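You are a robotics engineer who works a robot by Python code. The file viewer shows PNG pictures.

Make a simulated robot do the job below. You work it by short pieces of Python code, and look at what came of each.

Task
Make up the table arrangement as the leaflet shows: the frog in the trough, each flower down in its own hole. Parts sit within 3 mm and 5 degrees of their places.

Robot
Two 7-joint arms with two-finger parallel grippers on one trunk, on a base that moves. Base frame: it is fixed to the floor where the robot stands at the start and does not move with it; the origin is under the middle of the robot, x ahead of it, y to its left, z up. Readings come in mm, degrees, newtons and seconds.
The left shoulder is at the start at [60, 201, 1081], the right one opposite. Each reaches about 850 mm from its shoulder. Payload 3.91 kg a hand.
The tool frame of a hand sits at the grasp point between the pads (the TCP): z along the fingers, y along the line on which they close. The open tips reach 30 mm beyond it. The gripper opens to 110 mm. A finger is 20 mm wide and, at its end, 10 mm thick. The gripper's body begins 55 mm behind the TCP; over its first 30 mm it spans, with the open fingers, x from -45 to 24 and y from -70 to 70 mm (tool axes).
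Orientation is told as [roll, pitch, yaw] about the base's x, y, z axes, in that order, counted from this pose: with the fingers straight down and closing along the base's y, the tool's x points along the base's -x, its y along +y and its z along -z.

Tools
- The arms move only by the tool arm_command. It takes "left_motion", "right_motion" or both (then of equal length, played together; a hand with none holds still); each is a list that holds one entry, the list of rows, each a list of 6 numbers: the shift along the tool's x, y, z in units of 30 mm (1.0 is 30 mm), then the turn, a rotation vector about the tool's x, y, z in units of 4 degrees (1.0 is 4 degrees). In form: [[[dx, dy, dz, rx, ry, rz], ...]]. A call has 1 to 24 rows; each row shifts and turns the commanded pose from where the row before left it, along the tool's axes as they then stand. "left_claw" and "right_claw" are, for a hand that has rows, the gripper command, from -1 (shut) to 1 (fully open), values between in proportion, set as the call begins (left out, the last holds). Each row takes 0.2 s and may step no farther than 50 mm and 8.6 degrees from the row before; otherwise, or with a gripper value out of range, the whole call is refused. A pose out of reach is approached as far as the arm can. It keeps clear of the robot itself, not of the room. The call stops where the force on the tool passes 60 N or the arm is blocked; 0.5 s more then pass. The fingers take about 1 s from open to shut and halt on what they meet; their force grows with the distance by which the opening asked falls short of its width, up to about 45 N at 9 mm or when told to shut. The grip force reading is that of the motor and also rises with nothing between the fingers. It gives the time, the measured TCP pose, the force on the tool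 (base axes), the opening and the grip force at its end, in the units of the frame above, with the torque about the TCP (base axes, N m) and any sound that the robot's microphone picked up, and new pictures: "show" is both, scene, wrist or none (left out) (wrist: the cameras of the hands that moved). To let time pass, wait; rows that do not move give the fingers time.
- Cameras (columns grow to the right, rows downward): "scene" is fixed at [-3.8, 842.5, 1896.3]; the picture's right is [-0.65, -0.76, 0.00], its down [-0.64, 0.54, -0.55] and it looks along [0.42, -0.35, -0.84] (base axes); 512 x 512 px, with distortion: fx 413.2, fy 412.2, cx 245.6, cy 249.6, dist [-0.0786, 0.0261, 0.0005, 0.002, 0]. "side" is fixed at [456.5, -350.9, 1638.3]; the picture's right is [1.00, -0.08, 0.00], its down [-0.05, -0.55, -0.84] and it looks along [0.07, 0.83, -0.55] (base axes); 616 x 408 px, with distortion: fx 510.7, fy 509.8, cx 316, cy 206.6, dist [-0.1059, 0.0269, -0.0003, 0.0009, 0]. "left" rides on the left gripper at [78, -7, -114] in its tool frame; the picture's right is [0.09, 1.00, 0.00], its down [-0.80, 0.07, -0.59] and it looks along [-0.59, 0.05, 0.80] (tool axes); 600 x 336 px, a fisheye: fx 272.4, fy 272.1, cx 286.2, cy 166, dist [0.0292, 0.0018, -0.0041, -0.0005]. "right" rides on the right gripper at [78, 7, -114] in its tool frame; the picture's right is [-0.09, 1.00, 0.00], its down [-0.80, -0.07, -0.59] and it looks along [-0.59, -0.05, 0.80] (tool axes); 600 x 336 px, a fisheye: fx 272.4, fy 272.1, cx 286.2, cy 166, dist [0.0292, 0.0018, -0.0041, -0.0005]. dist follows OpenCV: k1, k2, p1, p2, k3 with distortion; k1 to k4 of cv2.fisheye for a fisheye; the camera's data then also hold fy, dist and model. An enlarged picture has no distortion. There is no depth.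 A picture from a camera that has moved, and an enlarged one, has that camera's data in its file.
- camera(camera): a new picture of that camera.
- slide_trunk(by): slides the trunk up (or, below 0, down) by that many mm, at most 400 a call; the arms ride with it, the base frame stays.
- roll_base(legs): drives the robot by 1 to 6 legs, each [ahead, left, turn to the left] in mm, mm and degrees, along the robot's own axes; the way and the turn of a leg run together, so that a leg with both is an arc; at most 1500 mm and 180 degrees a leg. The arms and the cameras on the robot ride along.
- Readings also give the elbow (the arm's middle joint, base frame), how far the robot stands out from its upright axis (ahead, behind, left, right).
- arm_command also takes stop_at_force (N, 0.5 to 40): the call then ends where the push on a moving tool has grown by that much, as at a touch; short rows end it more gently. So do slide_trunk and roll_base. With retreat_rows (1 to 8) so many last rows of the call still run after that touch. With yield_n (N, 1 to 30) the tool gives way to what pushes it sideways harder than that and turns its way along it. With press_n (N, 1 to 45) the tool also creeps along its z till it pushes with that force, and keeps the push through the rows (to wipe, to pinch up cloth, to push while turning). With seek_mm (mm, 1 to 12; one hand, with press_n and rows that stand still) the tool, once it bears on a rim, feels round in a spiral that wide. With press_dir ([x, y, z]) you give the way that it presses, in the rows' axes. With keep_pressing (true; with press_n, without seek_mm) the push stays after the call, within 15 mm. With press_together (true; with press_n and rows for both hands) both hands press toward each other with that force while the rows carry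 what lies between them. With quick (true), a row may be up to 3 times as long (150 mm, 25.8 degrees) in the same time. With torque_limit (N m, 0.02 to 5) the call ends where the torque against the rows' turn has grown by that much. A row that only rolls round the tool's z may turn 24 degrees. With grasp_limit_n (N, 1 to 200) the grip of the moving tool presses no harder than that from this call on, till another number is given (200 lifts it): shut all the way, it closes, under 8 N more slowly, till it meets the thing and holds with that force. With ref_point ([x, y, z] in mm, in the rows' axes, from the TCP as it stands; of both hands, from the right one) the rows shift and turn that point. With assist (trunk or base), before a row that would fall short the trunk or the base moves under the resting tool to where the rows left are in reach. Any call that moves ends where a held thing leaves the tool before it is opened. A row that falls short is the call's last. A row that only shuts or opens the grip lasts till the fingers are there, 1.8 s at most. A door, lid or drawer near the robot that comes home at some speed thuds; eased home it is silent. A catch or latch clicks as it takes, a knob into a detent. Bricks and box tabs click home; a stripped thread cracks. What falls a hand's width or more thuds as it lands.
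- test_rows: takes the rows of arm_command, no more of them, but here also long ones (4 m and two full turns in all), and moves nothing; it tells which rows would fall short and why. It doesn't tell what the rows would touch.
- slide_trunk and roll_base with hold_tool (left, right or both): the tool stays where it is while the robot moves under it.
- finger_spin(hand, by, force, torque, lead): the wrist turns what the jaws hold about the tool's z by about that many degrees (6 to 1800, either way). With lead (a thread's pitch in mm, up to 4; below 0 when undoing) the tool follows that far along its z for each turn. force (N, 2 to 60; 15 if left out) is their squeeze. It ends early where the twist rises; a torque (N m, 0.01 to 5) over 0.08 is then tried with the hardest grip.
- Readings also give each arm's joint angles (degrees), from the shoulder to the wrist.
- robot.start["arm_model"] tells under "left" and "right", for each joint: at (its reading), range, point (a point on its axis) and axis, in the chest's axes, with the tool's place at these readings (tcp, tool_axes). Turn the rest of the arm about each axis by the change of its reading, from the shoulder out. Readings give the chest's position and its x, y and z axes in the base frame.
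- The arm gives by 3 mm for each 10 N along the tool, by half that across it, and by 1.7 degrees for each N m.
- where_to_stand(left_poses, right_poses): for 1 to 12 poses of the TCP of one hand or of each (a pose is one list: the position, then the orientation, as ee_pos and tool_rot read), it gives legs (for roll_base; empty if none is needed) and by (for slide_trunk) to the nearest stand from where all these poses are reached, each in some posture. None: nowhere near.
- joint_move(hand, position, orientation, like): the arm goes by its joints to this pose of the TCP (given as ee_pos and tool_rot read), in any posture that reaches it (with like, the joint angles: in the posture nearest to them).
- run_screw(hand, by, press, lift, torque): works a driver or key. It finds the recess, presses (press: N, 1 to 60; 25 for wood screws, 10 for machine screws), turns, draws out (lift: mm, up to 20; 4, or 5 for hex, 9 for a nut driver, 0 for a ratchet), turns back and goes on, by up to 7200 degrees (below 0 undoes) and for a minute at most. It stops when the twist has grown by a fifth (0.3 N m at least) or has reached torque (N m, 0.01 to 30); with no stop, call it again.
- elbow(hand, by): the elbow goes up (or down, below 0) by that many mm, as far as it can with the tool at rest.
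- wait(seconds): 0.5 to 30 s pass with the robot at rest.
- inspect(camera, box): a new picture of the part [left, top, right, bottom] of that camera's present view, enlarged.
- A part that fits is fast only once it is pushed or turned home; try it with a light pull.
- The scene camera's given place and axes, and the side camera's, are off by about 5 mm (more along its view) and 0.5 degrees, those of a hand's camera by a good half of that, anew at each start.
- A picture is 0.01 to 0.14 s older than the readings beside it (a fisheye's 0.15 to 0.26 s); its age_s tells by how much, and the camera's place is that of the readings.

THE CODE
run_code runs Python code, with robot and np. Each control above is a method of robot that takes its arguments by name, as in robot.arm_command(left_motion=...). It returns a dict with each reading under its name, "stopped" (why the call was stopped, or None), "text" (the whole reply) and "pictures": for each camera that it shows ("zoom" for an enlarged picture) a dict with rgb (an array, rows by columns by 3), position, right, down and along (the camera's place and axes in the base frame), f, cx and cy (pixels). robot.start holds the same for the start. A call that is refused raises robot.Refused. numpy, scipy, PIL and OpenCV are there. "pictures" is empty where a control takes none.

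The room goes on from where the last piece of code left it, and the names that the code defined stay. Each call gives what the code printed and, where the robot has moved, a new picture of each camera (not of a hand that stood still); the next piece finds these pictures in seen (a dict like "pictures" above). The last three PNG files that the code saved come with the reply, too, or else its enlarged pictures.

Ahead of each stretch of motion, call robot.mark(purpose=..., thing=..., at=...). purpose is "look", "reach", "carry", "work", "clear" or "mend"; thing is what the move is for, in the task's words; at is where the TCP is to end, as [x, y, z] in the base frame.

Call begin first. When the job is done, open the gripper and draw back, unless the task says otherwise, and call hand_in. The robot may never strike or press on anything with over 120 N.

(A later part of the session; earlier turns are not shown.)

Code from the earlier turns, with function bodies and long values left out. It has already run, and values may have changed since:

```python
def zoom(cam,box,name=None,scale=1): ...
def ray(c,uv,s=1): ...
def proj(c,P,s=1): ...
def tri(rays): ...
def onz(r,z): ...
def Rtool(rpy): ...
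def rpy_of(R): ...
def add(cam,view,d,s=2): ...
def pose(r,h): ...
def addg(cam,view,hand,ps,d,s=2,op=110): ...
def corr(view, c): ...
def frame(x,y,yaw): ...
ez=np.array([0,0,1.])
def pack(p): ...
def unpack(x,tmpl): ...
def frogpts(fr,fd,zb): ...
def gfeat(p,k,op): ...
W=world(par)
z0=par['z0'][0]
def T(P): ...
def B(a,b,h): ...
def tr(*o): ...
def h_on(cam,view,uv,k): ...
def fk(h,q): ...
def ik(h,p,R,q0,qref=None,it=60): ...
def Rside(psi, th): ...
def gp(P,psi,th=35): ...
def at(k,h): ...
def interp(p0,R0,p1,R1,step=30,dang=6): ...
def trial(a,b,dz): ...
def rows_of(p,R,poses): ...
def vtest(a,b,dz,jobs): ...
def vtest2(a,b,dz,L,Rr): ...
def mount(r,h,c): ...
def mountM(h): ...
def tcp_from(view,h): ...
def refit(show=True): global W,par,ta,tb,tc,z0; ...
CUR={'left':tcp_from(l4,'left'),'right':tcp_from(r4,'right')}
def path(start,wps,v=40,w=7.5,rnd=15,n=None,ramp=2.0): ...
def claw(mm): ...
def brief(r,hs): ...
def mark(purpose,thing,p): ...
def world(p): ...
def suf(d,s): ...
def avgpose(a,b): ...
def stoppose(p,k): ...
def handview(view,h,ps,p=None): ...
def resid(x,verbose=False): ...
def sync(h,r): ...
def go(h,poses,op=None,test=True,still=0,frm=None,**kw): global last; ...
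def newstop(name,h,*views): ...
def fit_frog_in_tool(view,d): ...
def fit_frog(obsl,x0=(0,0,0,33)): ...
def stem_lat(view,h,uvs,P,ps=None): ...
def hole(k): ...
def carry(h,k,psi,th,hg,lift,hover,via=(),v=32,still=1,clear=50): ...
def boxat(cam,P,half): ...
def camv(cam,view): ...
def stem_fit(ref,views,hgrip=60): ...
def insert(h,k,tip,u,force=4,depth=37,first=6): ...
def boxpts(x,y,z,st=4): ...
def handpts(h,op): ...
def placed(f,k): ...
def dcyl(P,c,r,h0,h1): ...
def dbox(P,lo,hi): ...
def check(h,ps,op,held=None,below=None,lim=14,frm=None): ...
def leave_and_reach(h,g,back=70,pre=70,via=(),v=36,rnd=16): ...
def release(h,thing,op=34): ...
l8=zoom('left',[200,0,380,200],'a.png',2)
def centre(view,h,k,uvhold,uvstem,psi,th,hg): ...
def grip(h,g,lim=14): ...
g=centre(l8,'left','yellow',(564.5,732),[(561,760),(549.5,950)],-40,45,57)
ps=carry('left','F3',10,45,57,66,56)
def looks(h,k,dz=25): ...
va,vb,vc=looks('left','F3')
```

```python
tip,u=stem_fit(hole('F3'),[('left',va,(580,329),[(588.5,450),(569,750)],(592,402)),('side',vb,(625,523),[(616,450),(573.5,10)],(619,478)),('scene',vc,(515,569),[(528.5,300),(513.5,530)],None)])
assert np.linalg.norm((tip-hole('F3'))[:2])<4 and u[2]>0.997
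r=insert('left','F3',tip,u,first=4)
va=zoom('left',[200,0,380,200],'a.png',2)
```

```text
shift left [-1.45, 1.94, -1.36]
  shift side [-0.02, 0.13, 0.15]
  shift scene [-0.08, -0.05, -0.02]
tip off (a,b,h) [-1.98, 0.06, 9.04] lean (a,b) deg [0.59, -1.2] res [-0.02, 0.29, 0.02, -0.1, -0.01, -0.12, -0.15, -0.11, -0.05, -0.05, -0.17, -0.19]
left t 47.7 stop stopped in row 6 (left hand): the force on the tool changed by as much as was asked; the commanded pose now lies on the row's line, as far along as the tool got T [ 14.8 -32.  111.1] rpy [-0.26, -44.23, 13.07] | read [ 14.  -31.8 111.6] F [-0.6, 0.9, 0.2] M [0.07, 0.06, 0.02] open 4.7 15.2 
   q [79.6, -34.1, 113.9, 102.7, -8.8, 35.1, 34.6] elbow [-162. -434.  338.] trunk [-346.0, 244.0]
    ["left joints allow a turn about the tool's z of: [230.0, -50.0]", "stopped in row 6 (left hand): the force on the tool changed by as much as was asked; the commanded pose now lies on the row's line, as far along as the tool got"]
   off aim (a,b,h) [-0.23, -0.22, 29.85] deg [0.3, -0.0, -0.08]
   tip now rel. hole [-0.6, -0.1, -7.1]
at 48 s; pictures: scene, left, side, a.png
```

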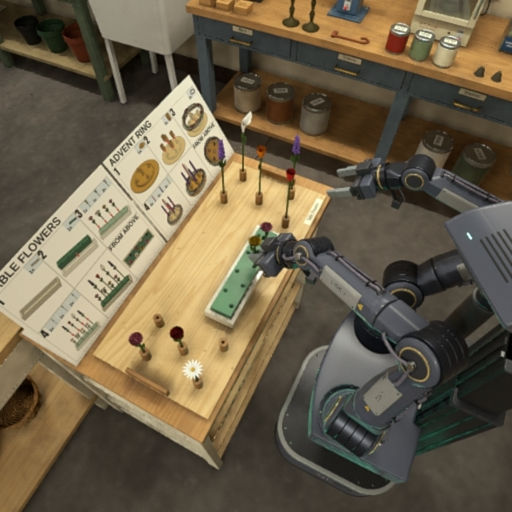

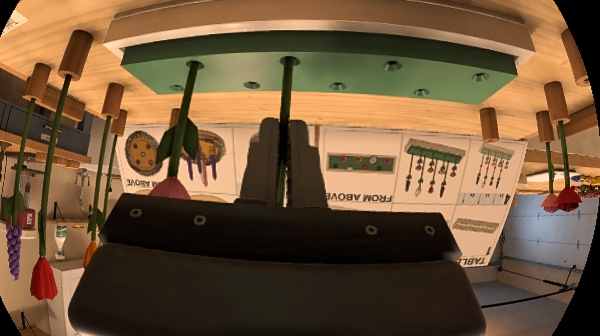

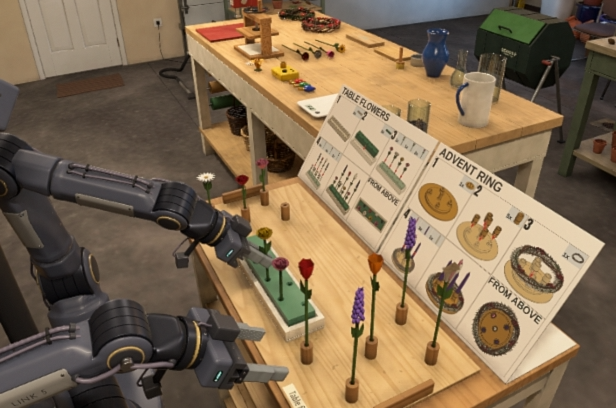

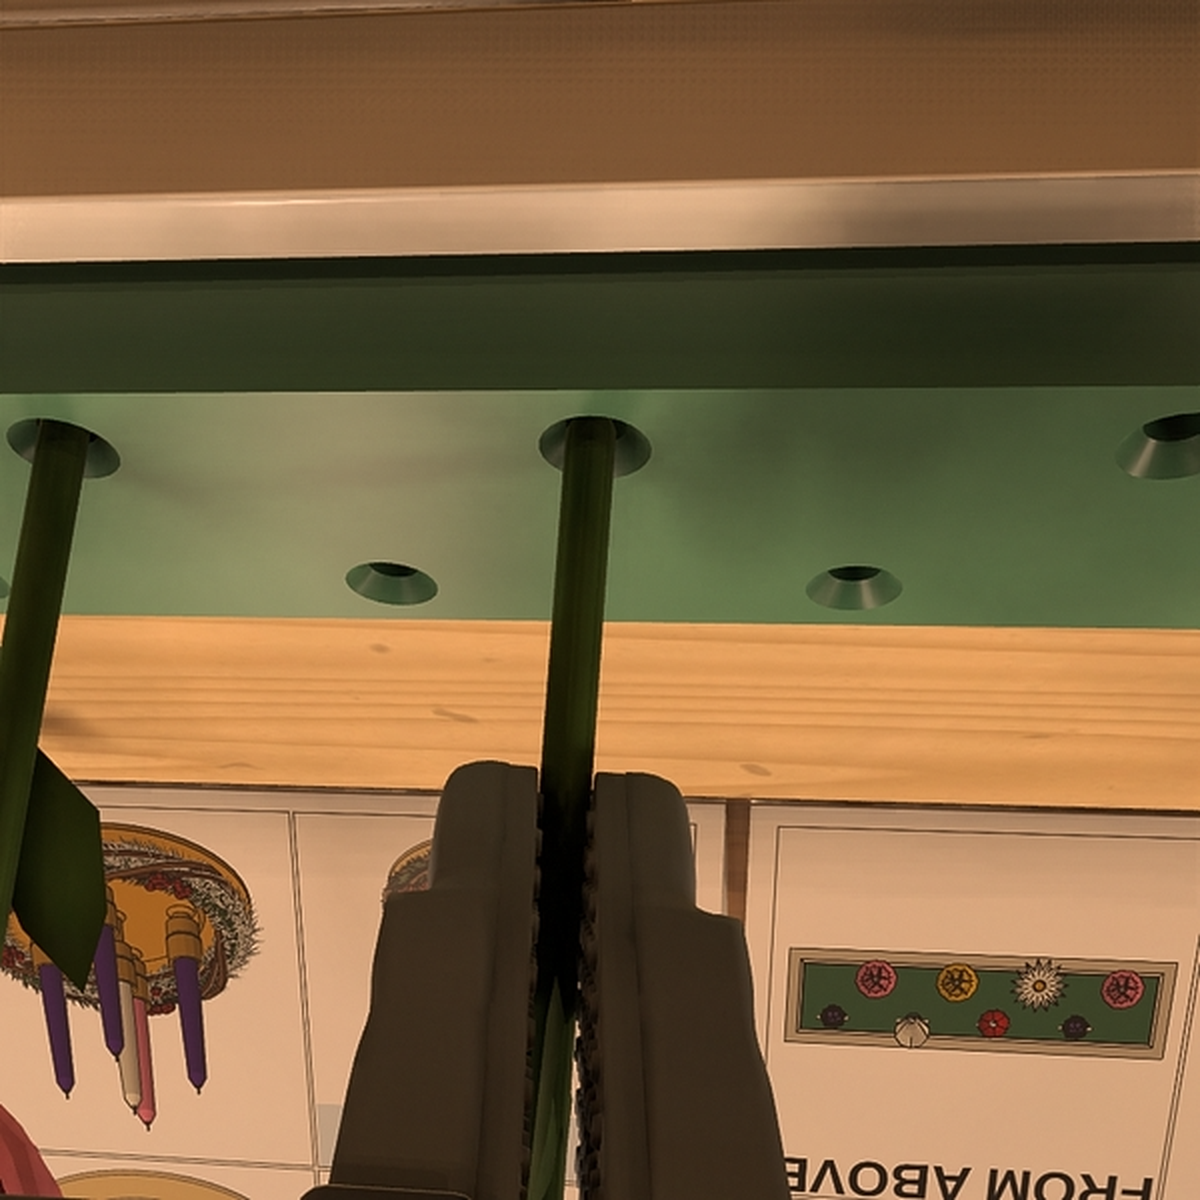

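```python
vb=zoom('side',boxat('side',hole('F3')+ez*25,34),'b.png',2)
vc=zoom('scene',boxat('scene',hole('F3')+ez*25,40),'c.png',2)
```

```text
at 48 s; pictures: b.png, c.png
```

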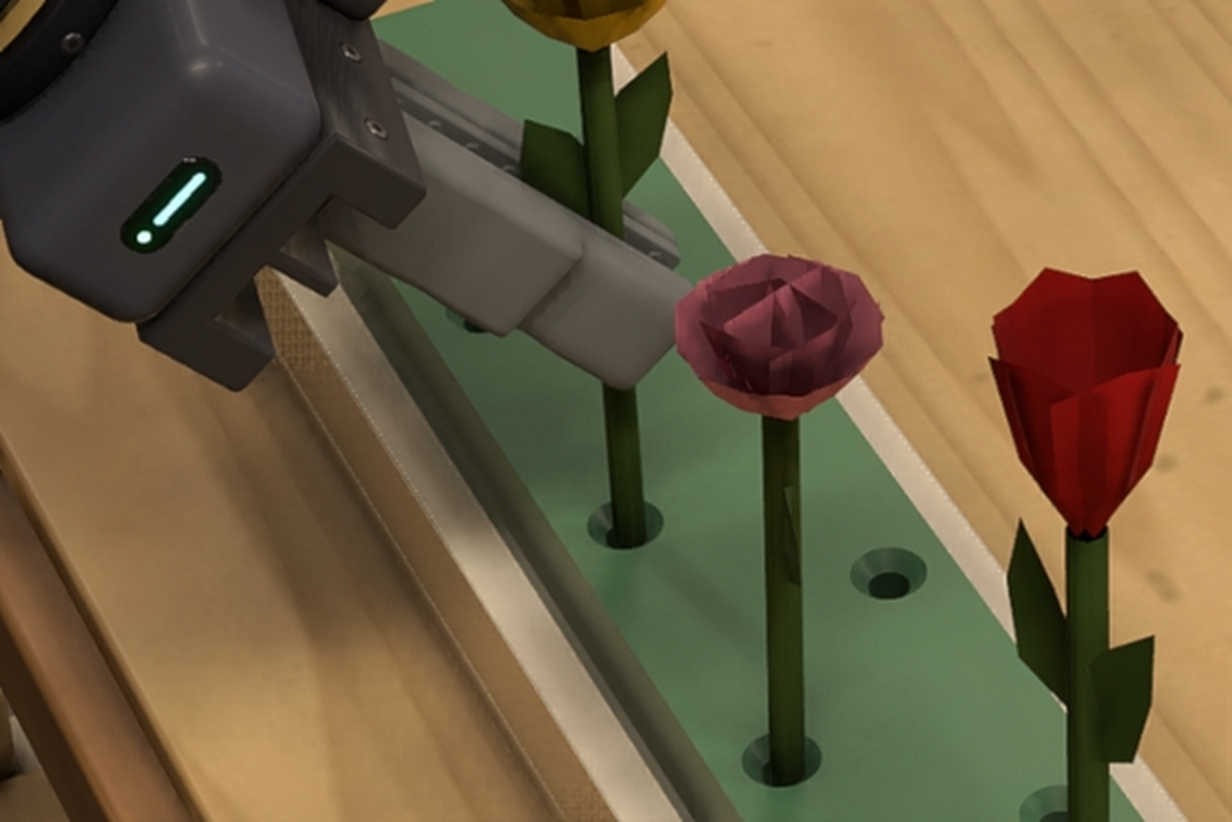

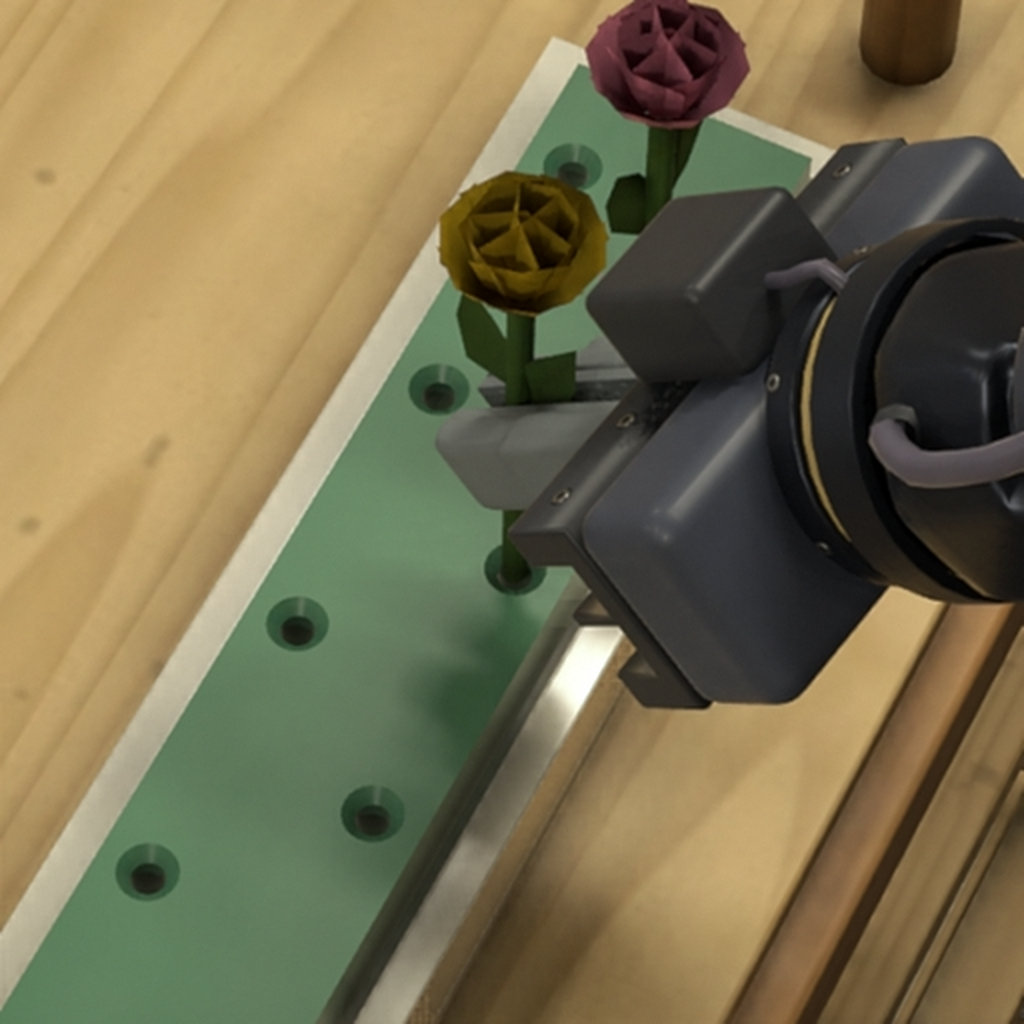

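```python
tip,u=stem_fit(hole('F3'),[('left',va,(595,447),[(586.5,480),(569,750)],None),('side',vb,(625,523),[(626,500),(595.5,60)],None),('scene',vc,(515,569),[(520.5,330),(515.5,570)],None)])
tip=tip+u*((hole('F3')[2]-7.1)-tip[2])/u[2];print(T(tip)-T(hole('F3')))
r=insert('left','F3',tip,u,first=-8,force=6,depth=36)
va=zoom('left',[200,0,380,200],'a.png',2)
```

```text
shift left [-0.56, 0.87, -0.51]
  shift side [-0.02, 0.13, 0.15]
  shift scene [-0.08, -0.05, -0.02]
tip off (a,b,h) [0.91, 0.4, 69.87] lean (a,b) deg [0.19, 0.15] res [-0.08, 0.13, -0.02, -0.05, -0.07, -0.01]
[ 0.7  0.2 -7.1]
left t 49.5 stop None T [ 13.2 -32.5  85.1] rpy [-1.25, -44.32, 13.77] | read [ 12.8 -32.4  86.2] F [-0.4, 0.9, 5.6] M [0.1, -0.04, 0.02] open 4.7 15.2 
   q [80.6, -35.6, 114.7, 106.6, -7.6, 29.8, 35.1] elbow [-154. -434.  337.] trunk [-346.0, 244.0]
    ["left joints allow a turn about the tool's z of: [230.0, -40.0]"]
   off aim (a,b,h) [-0.76, -0.11, 2.95] deg [-0.55, -0.03, 0.02]
   tip now rel. hole [-0.1, -0.4, -33.1]
at 50 s; pictures: scene, left, side, a.png
```

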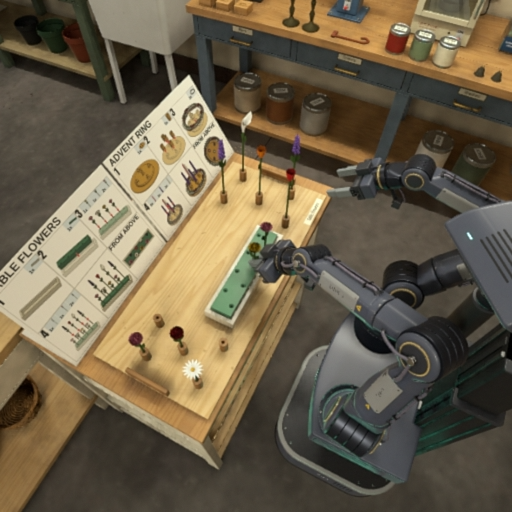

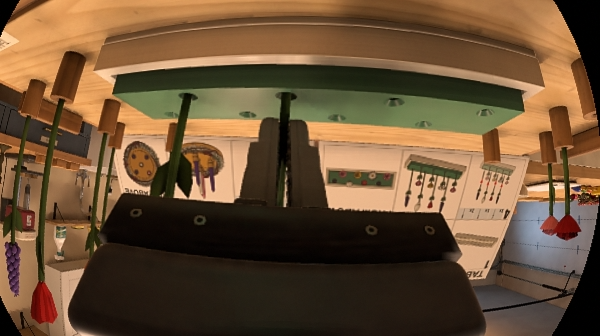

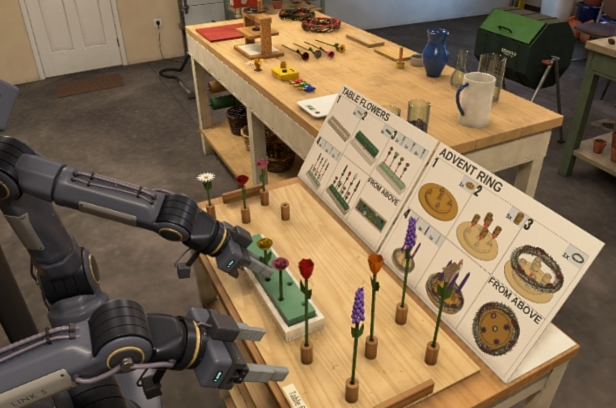

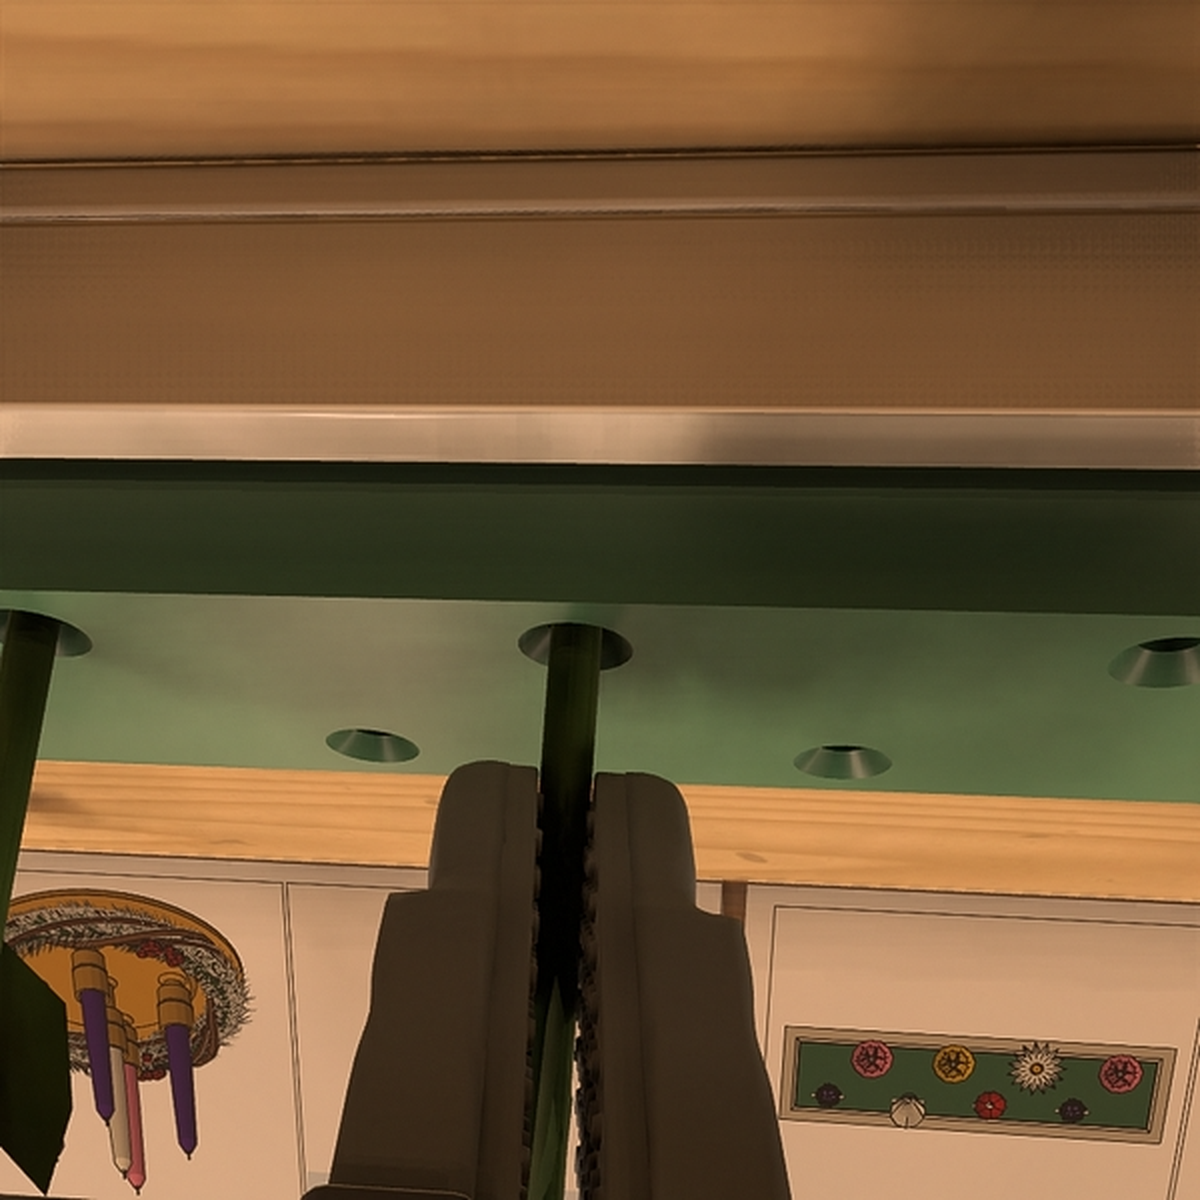

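```python
placed('yellow','F3')
release('left','yellow flower')
g=gp(at('daisy',60),-5,45)
mark('reach','daisy',g[0])
ps=leave_and_reach('left',g,back=80,pre=80);check('left',ps,34)
r=go('left',ps,still=1)
va=zoom('left',[200,0,380,200],'a.png',2)
vb=zoom('side',boxat('side',B(50,-18,90),40),'b.png',2)
vc=zoom('scene',boxat('scene',B(50,-18,90),40),'c.png',2)
```

```text
left t 50.7 stop None T [ 13.3 -31.8  84.3] rpy [-1.08, -44.18, 13.71] | read [ 12.8 -32.2  84.5] F [0.7, -1.0, -1.2] M [0.01, 0.0, 0.0] open 34.0 0.0 
   q [80.6, -35.6, 114.7, 106.5, -7.6, 29.9, 35.0] elbow [-153. -434.  335.] trunk [-346.0, 244.0]
    ["left joints allow a turn about the tool's z of: [230.0, -40.0]"]
   near: {('finger', 'yellow0'): (13.8, 0), ('finger', 'yellow1'): (3.0, 1), ('finger', 'yellow2'): (13.5, 2), ('finger', 'daisy2'): (12.2, 12), ('finger', 'daisy1'): (6.0, 14), ('finger', 'holder daisy'): (8.8, 14), ('body', 'daisy2'): (12.0, 14)}
left t 54.8 stop None T [-316.2  -51.9   72.5] rpy [-0.49, -44.99, 28.1] | read [-316.7  -52.5   72.6] F [0.0, -0.2, -0.1] M [-0.04, 0.02, 0.03] open 34.0 0.0 
   q [24.9, -16.4, 21.8, 125.8, -25.5, 24.3, 14.4] elbow [-312. -486.  330.] trunk [-346.0, 244.0]
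    ["left joints allow a turn about the tool's z of: [210.0, -240.0]"]
   off aim (a,b,h) [1.83, -0.91, -3.07] deg [-0.31, -0.16, -0.08]
at 55 s; pictures: scene, left, side, a.png, b.png, c.png
```

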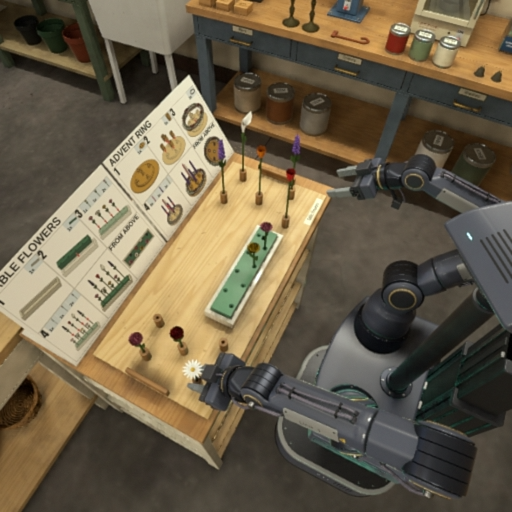

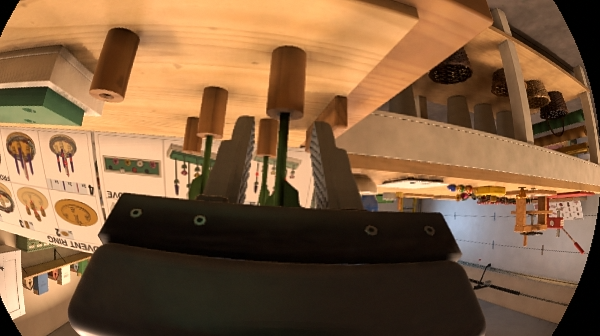

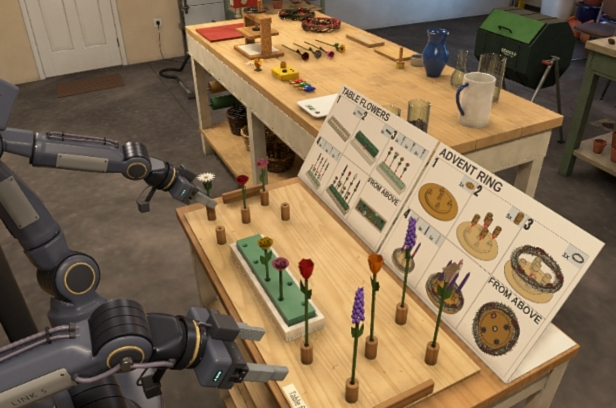

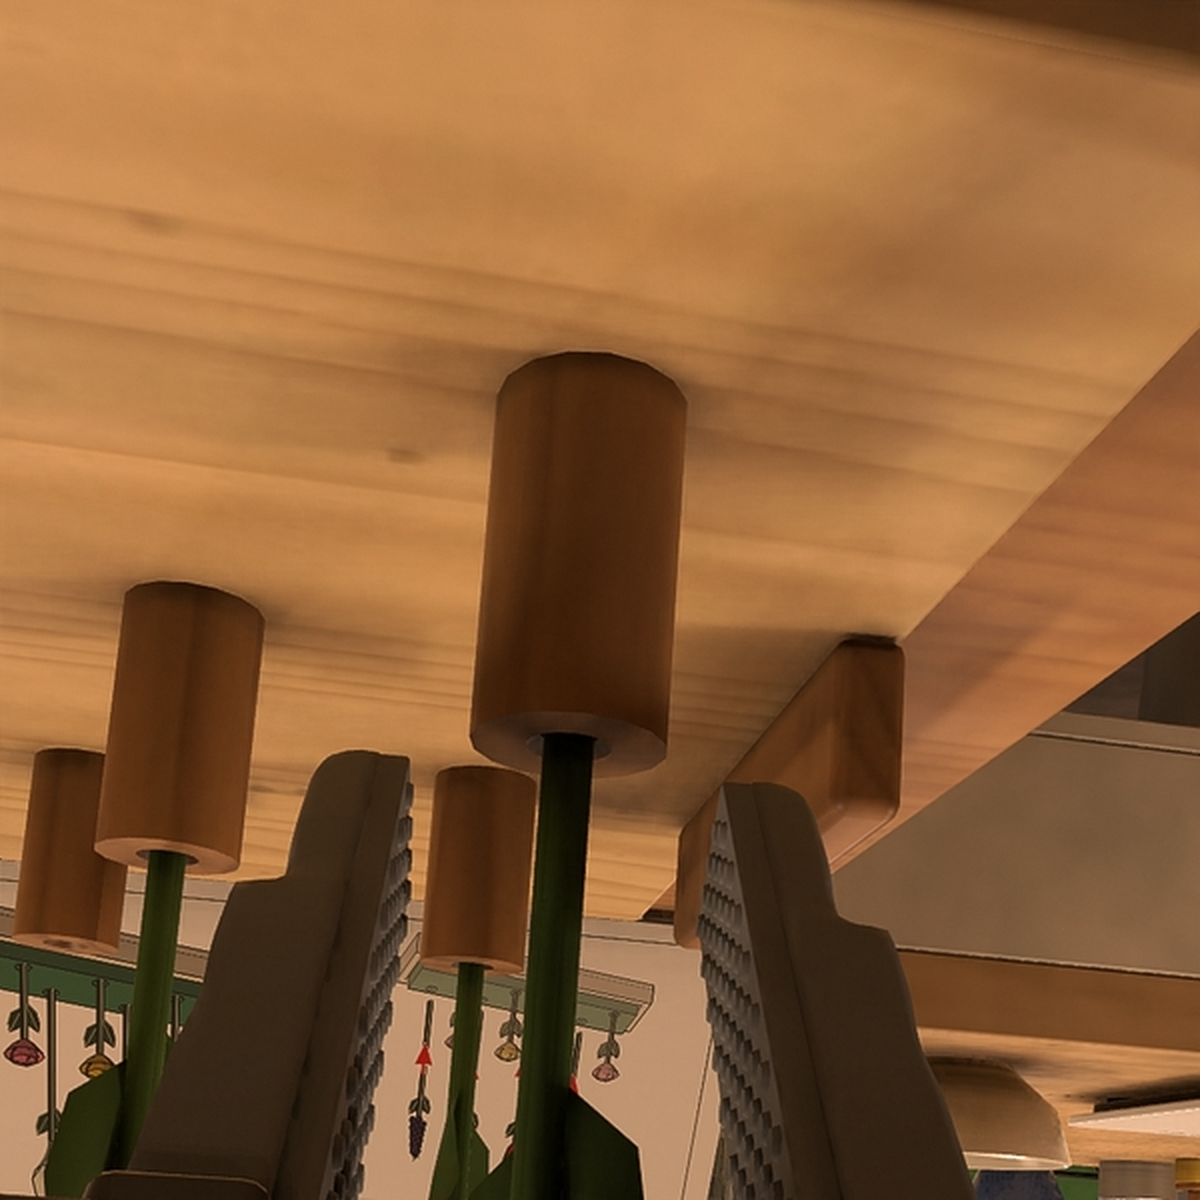

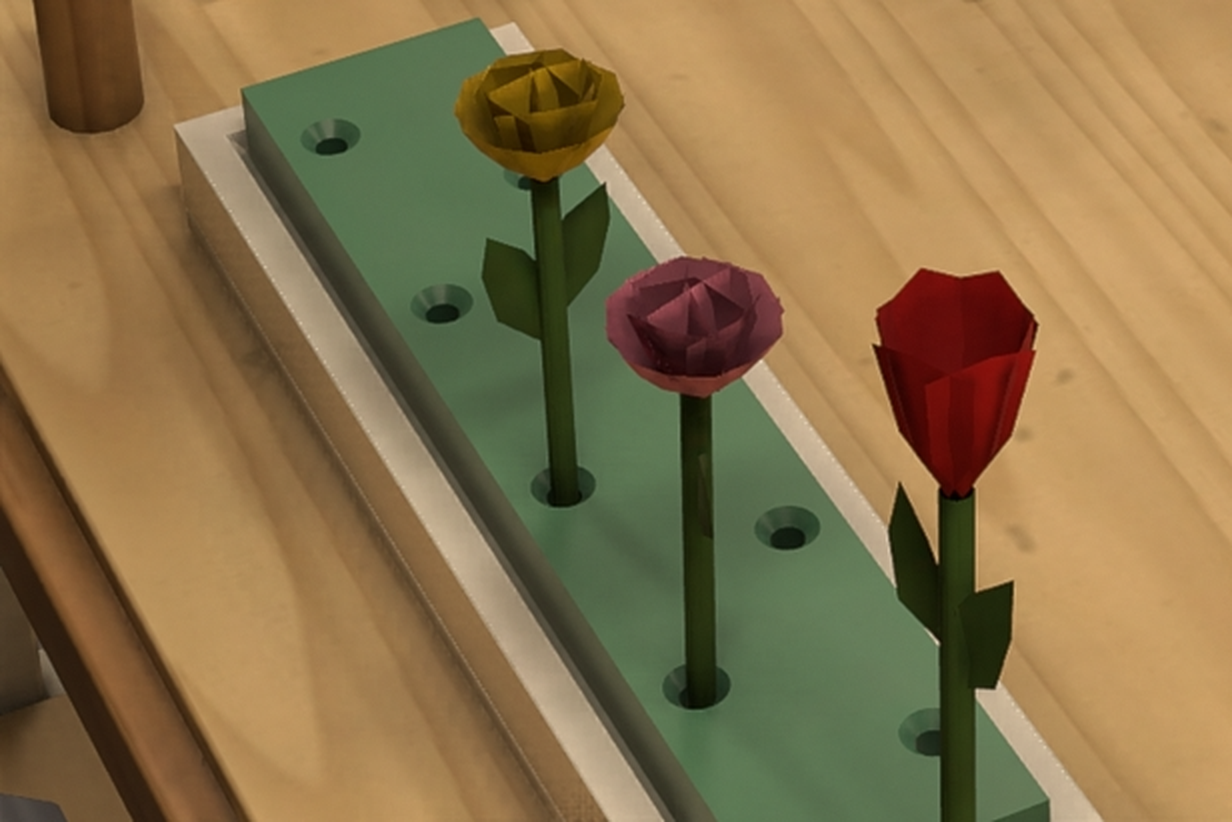

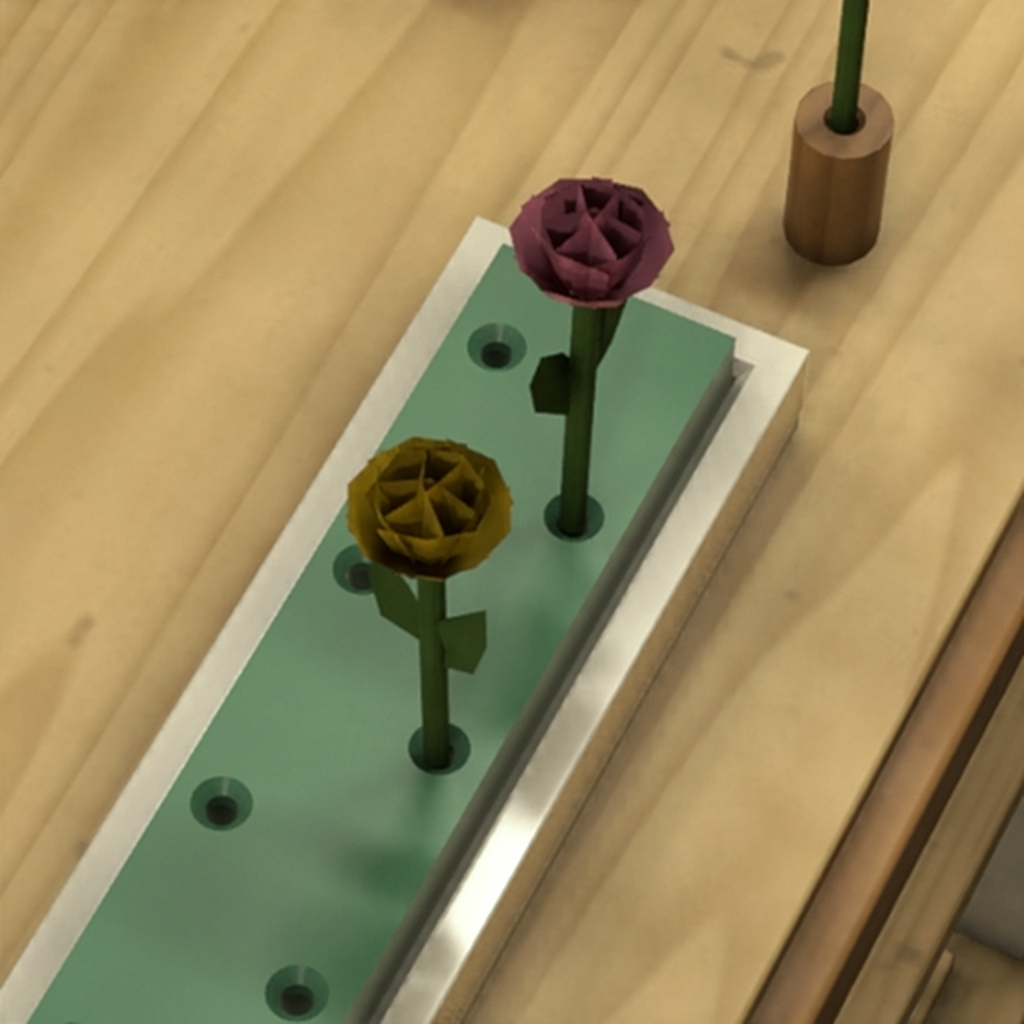

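```python
for k,a_,b_ in (('F3',(540,101),(430,508)),('F4',(695,317),(592,241))):
    P,e=tr(('side',vb,a_),('scene',vc,b_));print(k,T(P)-T(hole(k)),e)
g=centre(va,'left','daisy',(569,745),[(566.5,770),(551.5,1000)],-5,45,60)
def grip(h,g,lim=14):
    r=go(h,[g],op=0,still=8,grasp_limit_n=lim)
    for _ in range(3):
        if r[h+'_grasp_force']>8 and r[h+'_opening']<8: break
        r=go(h,[],op=0,still=1)
    assert 3<r[h+'_opening']<8
    return r
r=grip('left',g)
mark('carry','daisy',gp(np.r_[hole('F2')[:2],z0+70],5,45)[0])
ps=carry('left','F2',5,45,60,66,57)
check('left',ps,5,held='daisy',below=60)
r=go('left',ps,still=2)
va,vb,vc=looks('left','F2')
```

```text
F3 [-2.6  2.  95.2] [0.2 0.2]
F4 [ 5.   1.9 94.7] [0.2 0.2]
   lateral holder/stem [0.09, -0.01, 0.0] heights [40.8, 43.8, 70.3]
   correction [-0.16, 1.06, 3.24]
left t 57.1 stop None T [-316.9  -49.4   77.1] rpy [0.37, -45.22, 27.55] | read [-316.8  -49.9   77.7] F [0.3, 0.5, -0.1] M [-0.04, 0.01, 0.03] open 4.8 42.5 
   q [25.4, -16.3, 22.7, 125.0, -26.4, 25.0, 15.1] elbow [-313. -485.  330.] trunk [-346.0, 244.0]
    ["left joints allow a turn about the tool's z of: [210.0, -240.0]"]
   off aim (a,b,h) [-0.57, 1.48, 1.35] deg [0.33, -0.08, -0.02]
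15 [[-317.0, -49.0, 82.0], [-317.0, -49.0, 92.0], [-317.0, -49.0, 104.0], [-317.0, -49.0, 116.0], [-317.0, -49.0, 127.0], [-310.0, -49.0, 140.0], [-279.0, -47.0, 143.0], [-248.0, -45.0, 143.0], [-217.0, -43.0, 143.0], [-187.0, -41.0, 143.0], [-156.0, -40.0, 143.0], [-125.0, -38.0, 143.0], [-94.0, -36.0, 143.0], [-63.0, -34.0, 142.0], [-51.0, -33.0, 133.0]]
   near: {('finger', 'holder daisy'): (13.3, 0), ('held', 'frog'): (14.0, 14)}
left t 60.6 stop None T [-53.  -34.1 128.9] rpy [-0.15, -44.92, 17.83] | read [-53.7 -35.1 129.1] F [0.0, 0.1, -0.3] M [0.02, -0.03, -0.02] open 5.0 16.4 
   q [6.6, 21.5, 68.5, 107.4, -72.3, 69.8, 76.4] elbow [-360. -280.  302.] trunk [-346.0, 244.0]
    ["left joints allow a turn about the tool's z of: [250.0, -100.0]"]
   off aim (a,b,h) [-1.52, -0.83, -3.7] deg [-0.12, 0.04, -0.1]
at 61 s; pictures: scene, left, side, a.png, b.png, c.png
```

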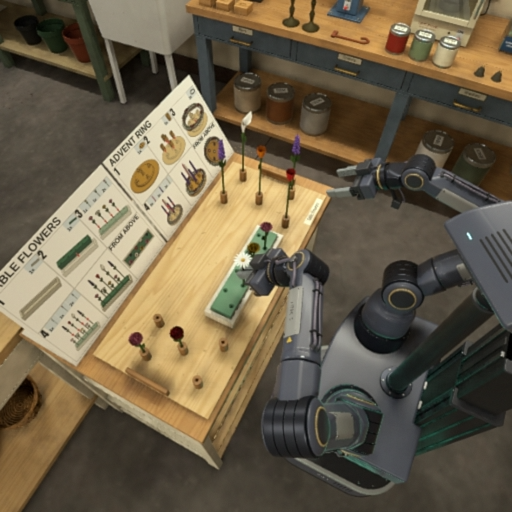

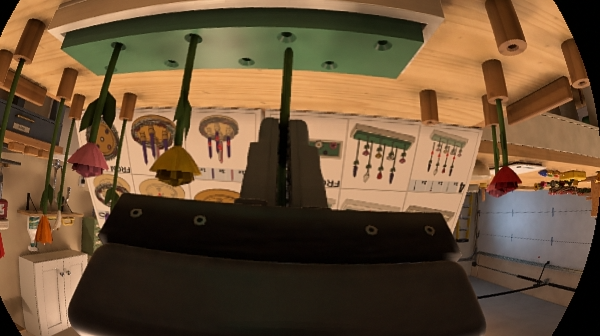

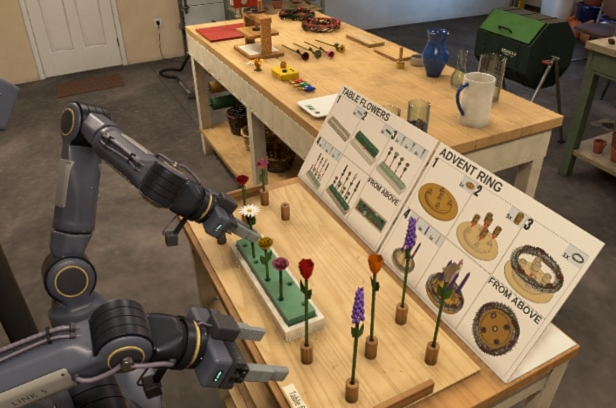

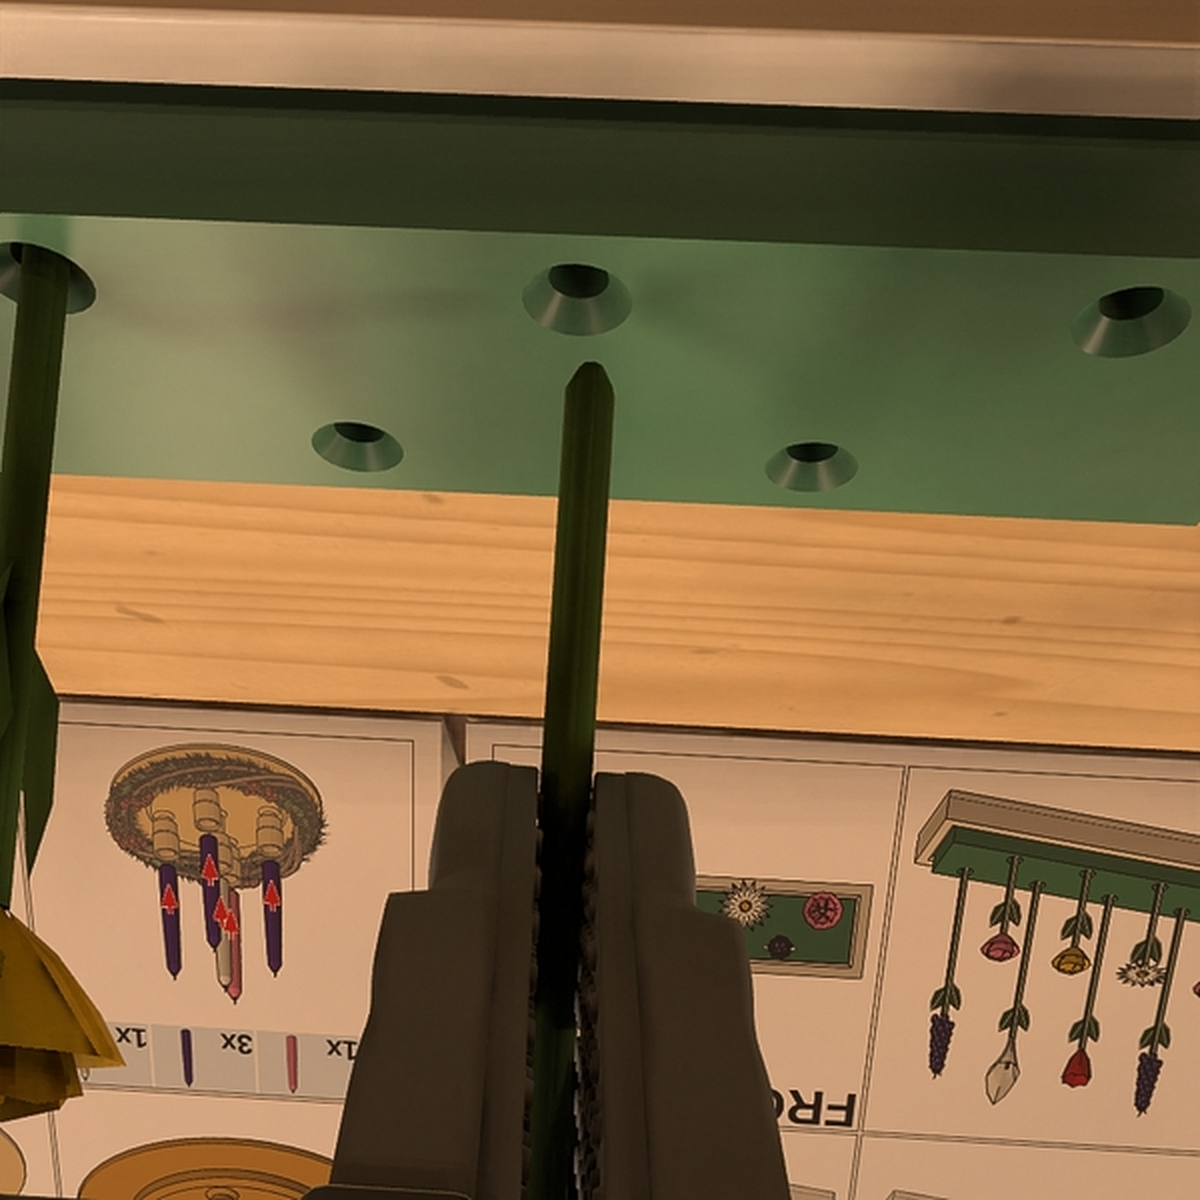

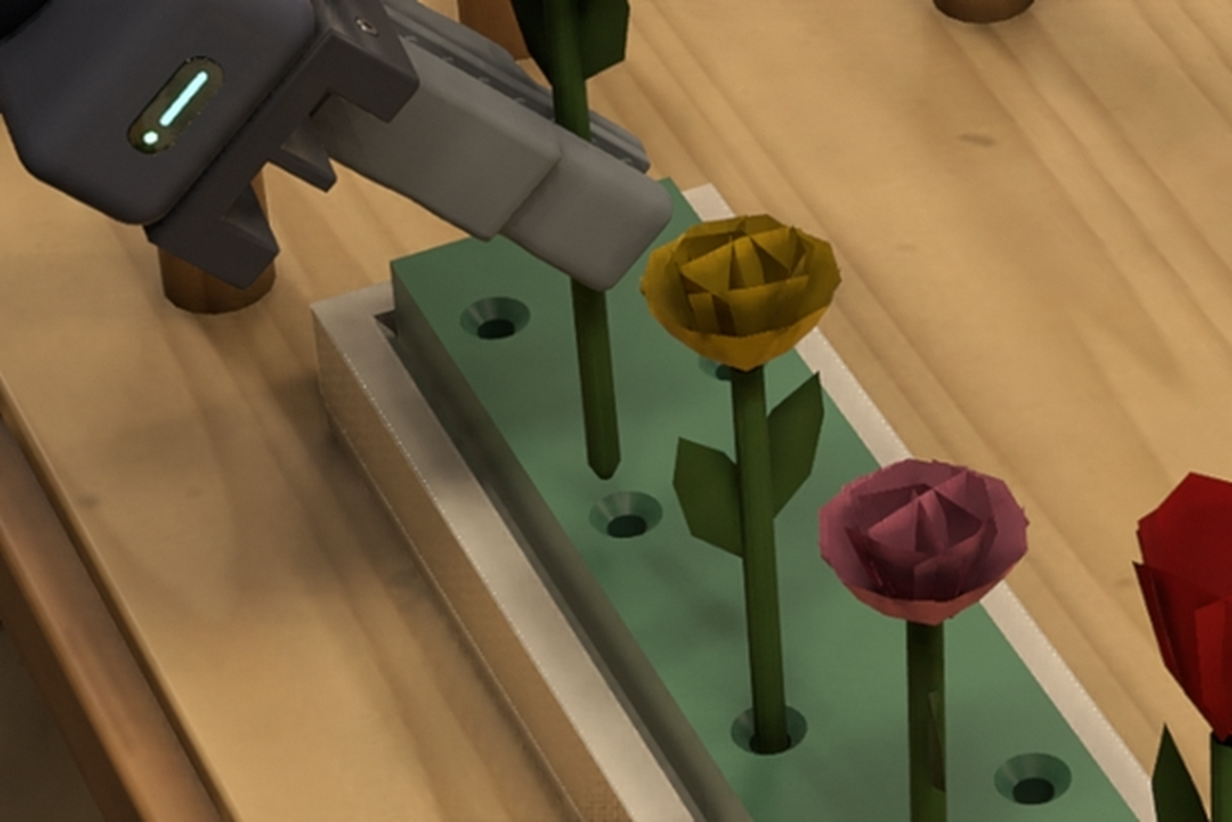

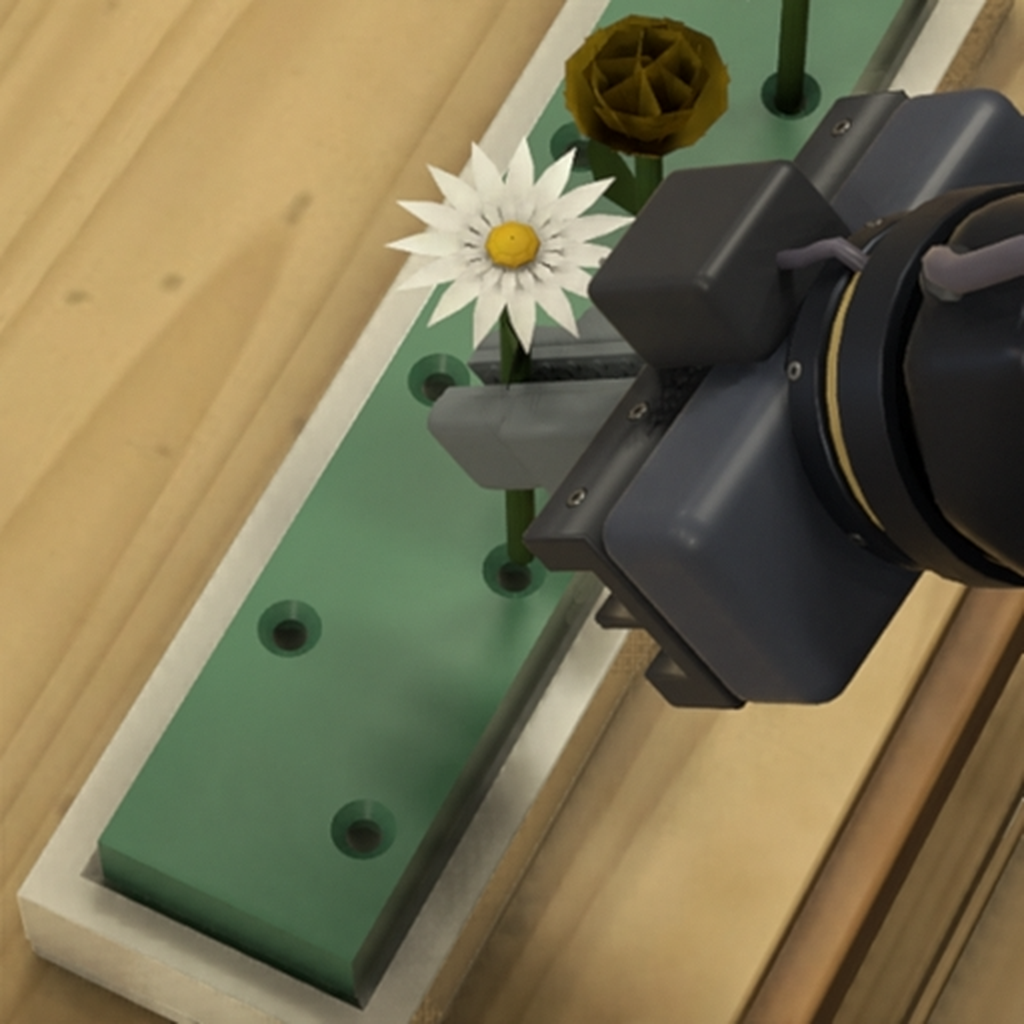

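```python
tip,u=stem_fit(hole('F2'),[('left',va,(577,299),[(588.5,420),(569,750)],(591,363)),('side',vb,(625,514),[(603,450),(571.5,110)],(605,475)),('scene',vc,(514,570),[(513,244),(520.5,540)],None)])
assert np.linalg.norm((tip-hole('F2'))[:2])<5 and u[2]>0.997
r=insert('left','F2',tip,u,first=4,force=6,depth=36)
va=zoom('left',[200,0,380,200],'a.png',2)
```

```text
shift left [0.02, 1.25, 0.6]
  shift side [0.09, 0.13, 0.15]
  shift scene [-0.11, 0.03, -0.05]
tip off (a,b,h) [-2.35, -2.46, 9.09] lean (a,b) deg [-0.06, -0.09] res [0.12, 0.39, 0.07, -0.23, -0.01, -0.2, -0.28, -0.25, -0.05, -0.04, -0.17, -0.43]
left t 63.8 stop stopped in row 12 (left hand): the force on the tool changed by as much as was asked; the commanded pose now lies on the row's line, as far along as the tool got T [-49.8 -31.5  88.3] rpy [0.35, -45.08, 17.56] | read [-50.  -32.3  88.4] F [-1.4, 1.4, 1.9] M [0.04, 0.03, -0.01] open 5.0 16.0 
   q [5.2, 25.0, 65.4, 112.5, -78.5, 67.6, 83.5] elbow [-358. -259.  295.] trunk [-346.0, 244.0]
    ["left joints allow a turn about the tool's z of: [250.0, -90.0]", "stopped in row 12 (left hand): the force on the tool changed by as much as was asked; the commanded pose now lies on the row's line, as far along as the tool got"]
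   off aim (a,b,h) [0.71, -0.02, 4.48] deg [0.36, -0.15, 0.08]
   tip now rel. hole [0.3, 0.4, -31.5]
at 64 s; pictures: scene, left, side, a.png
```

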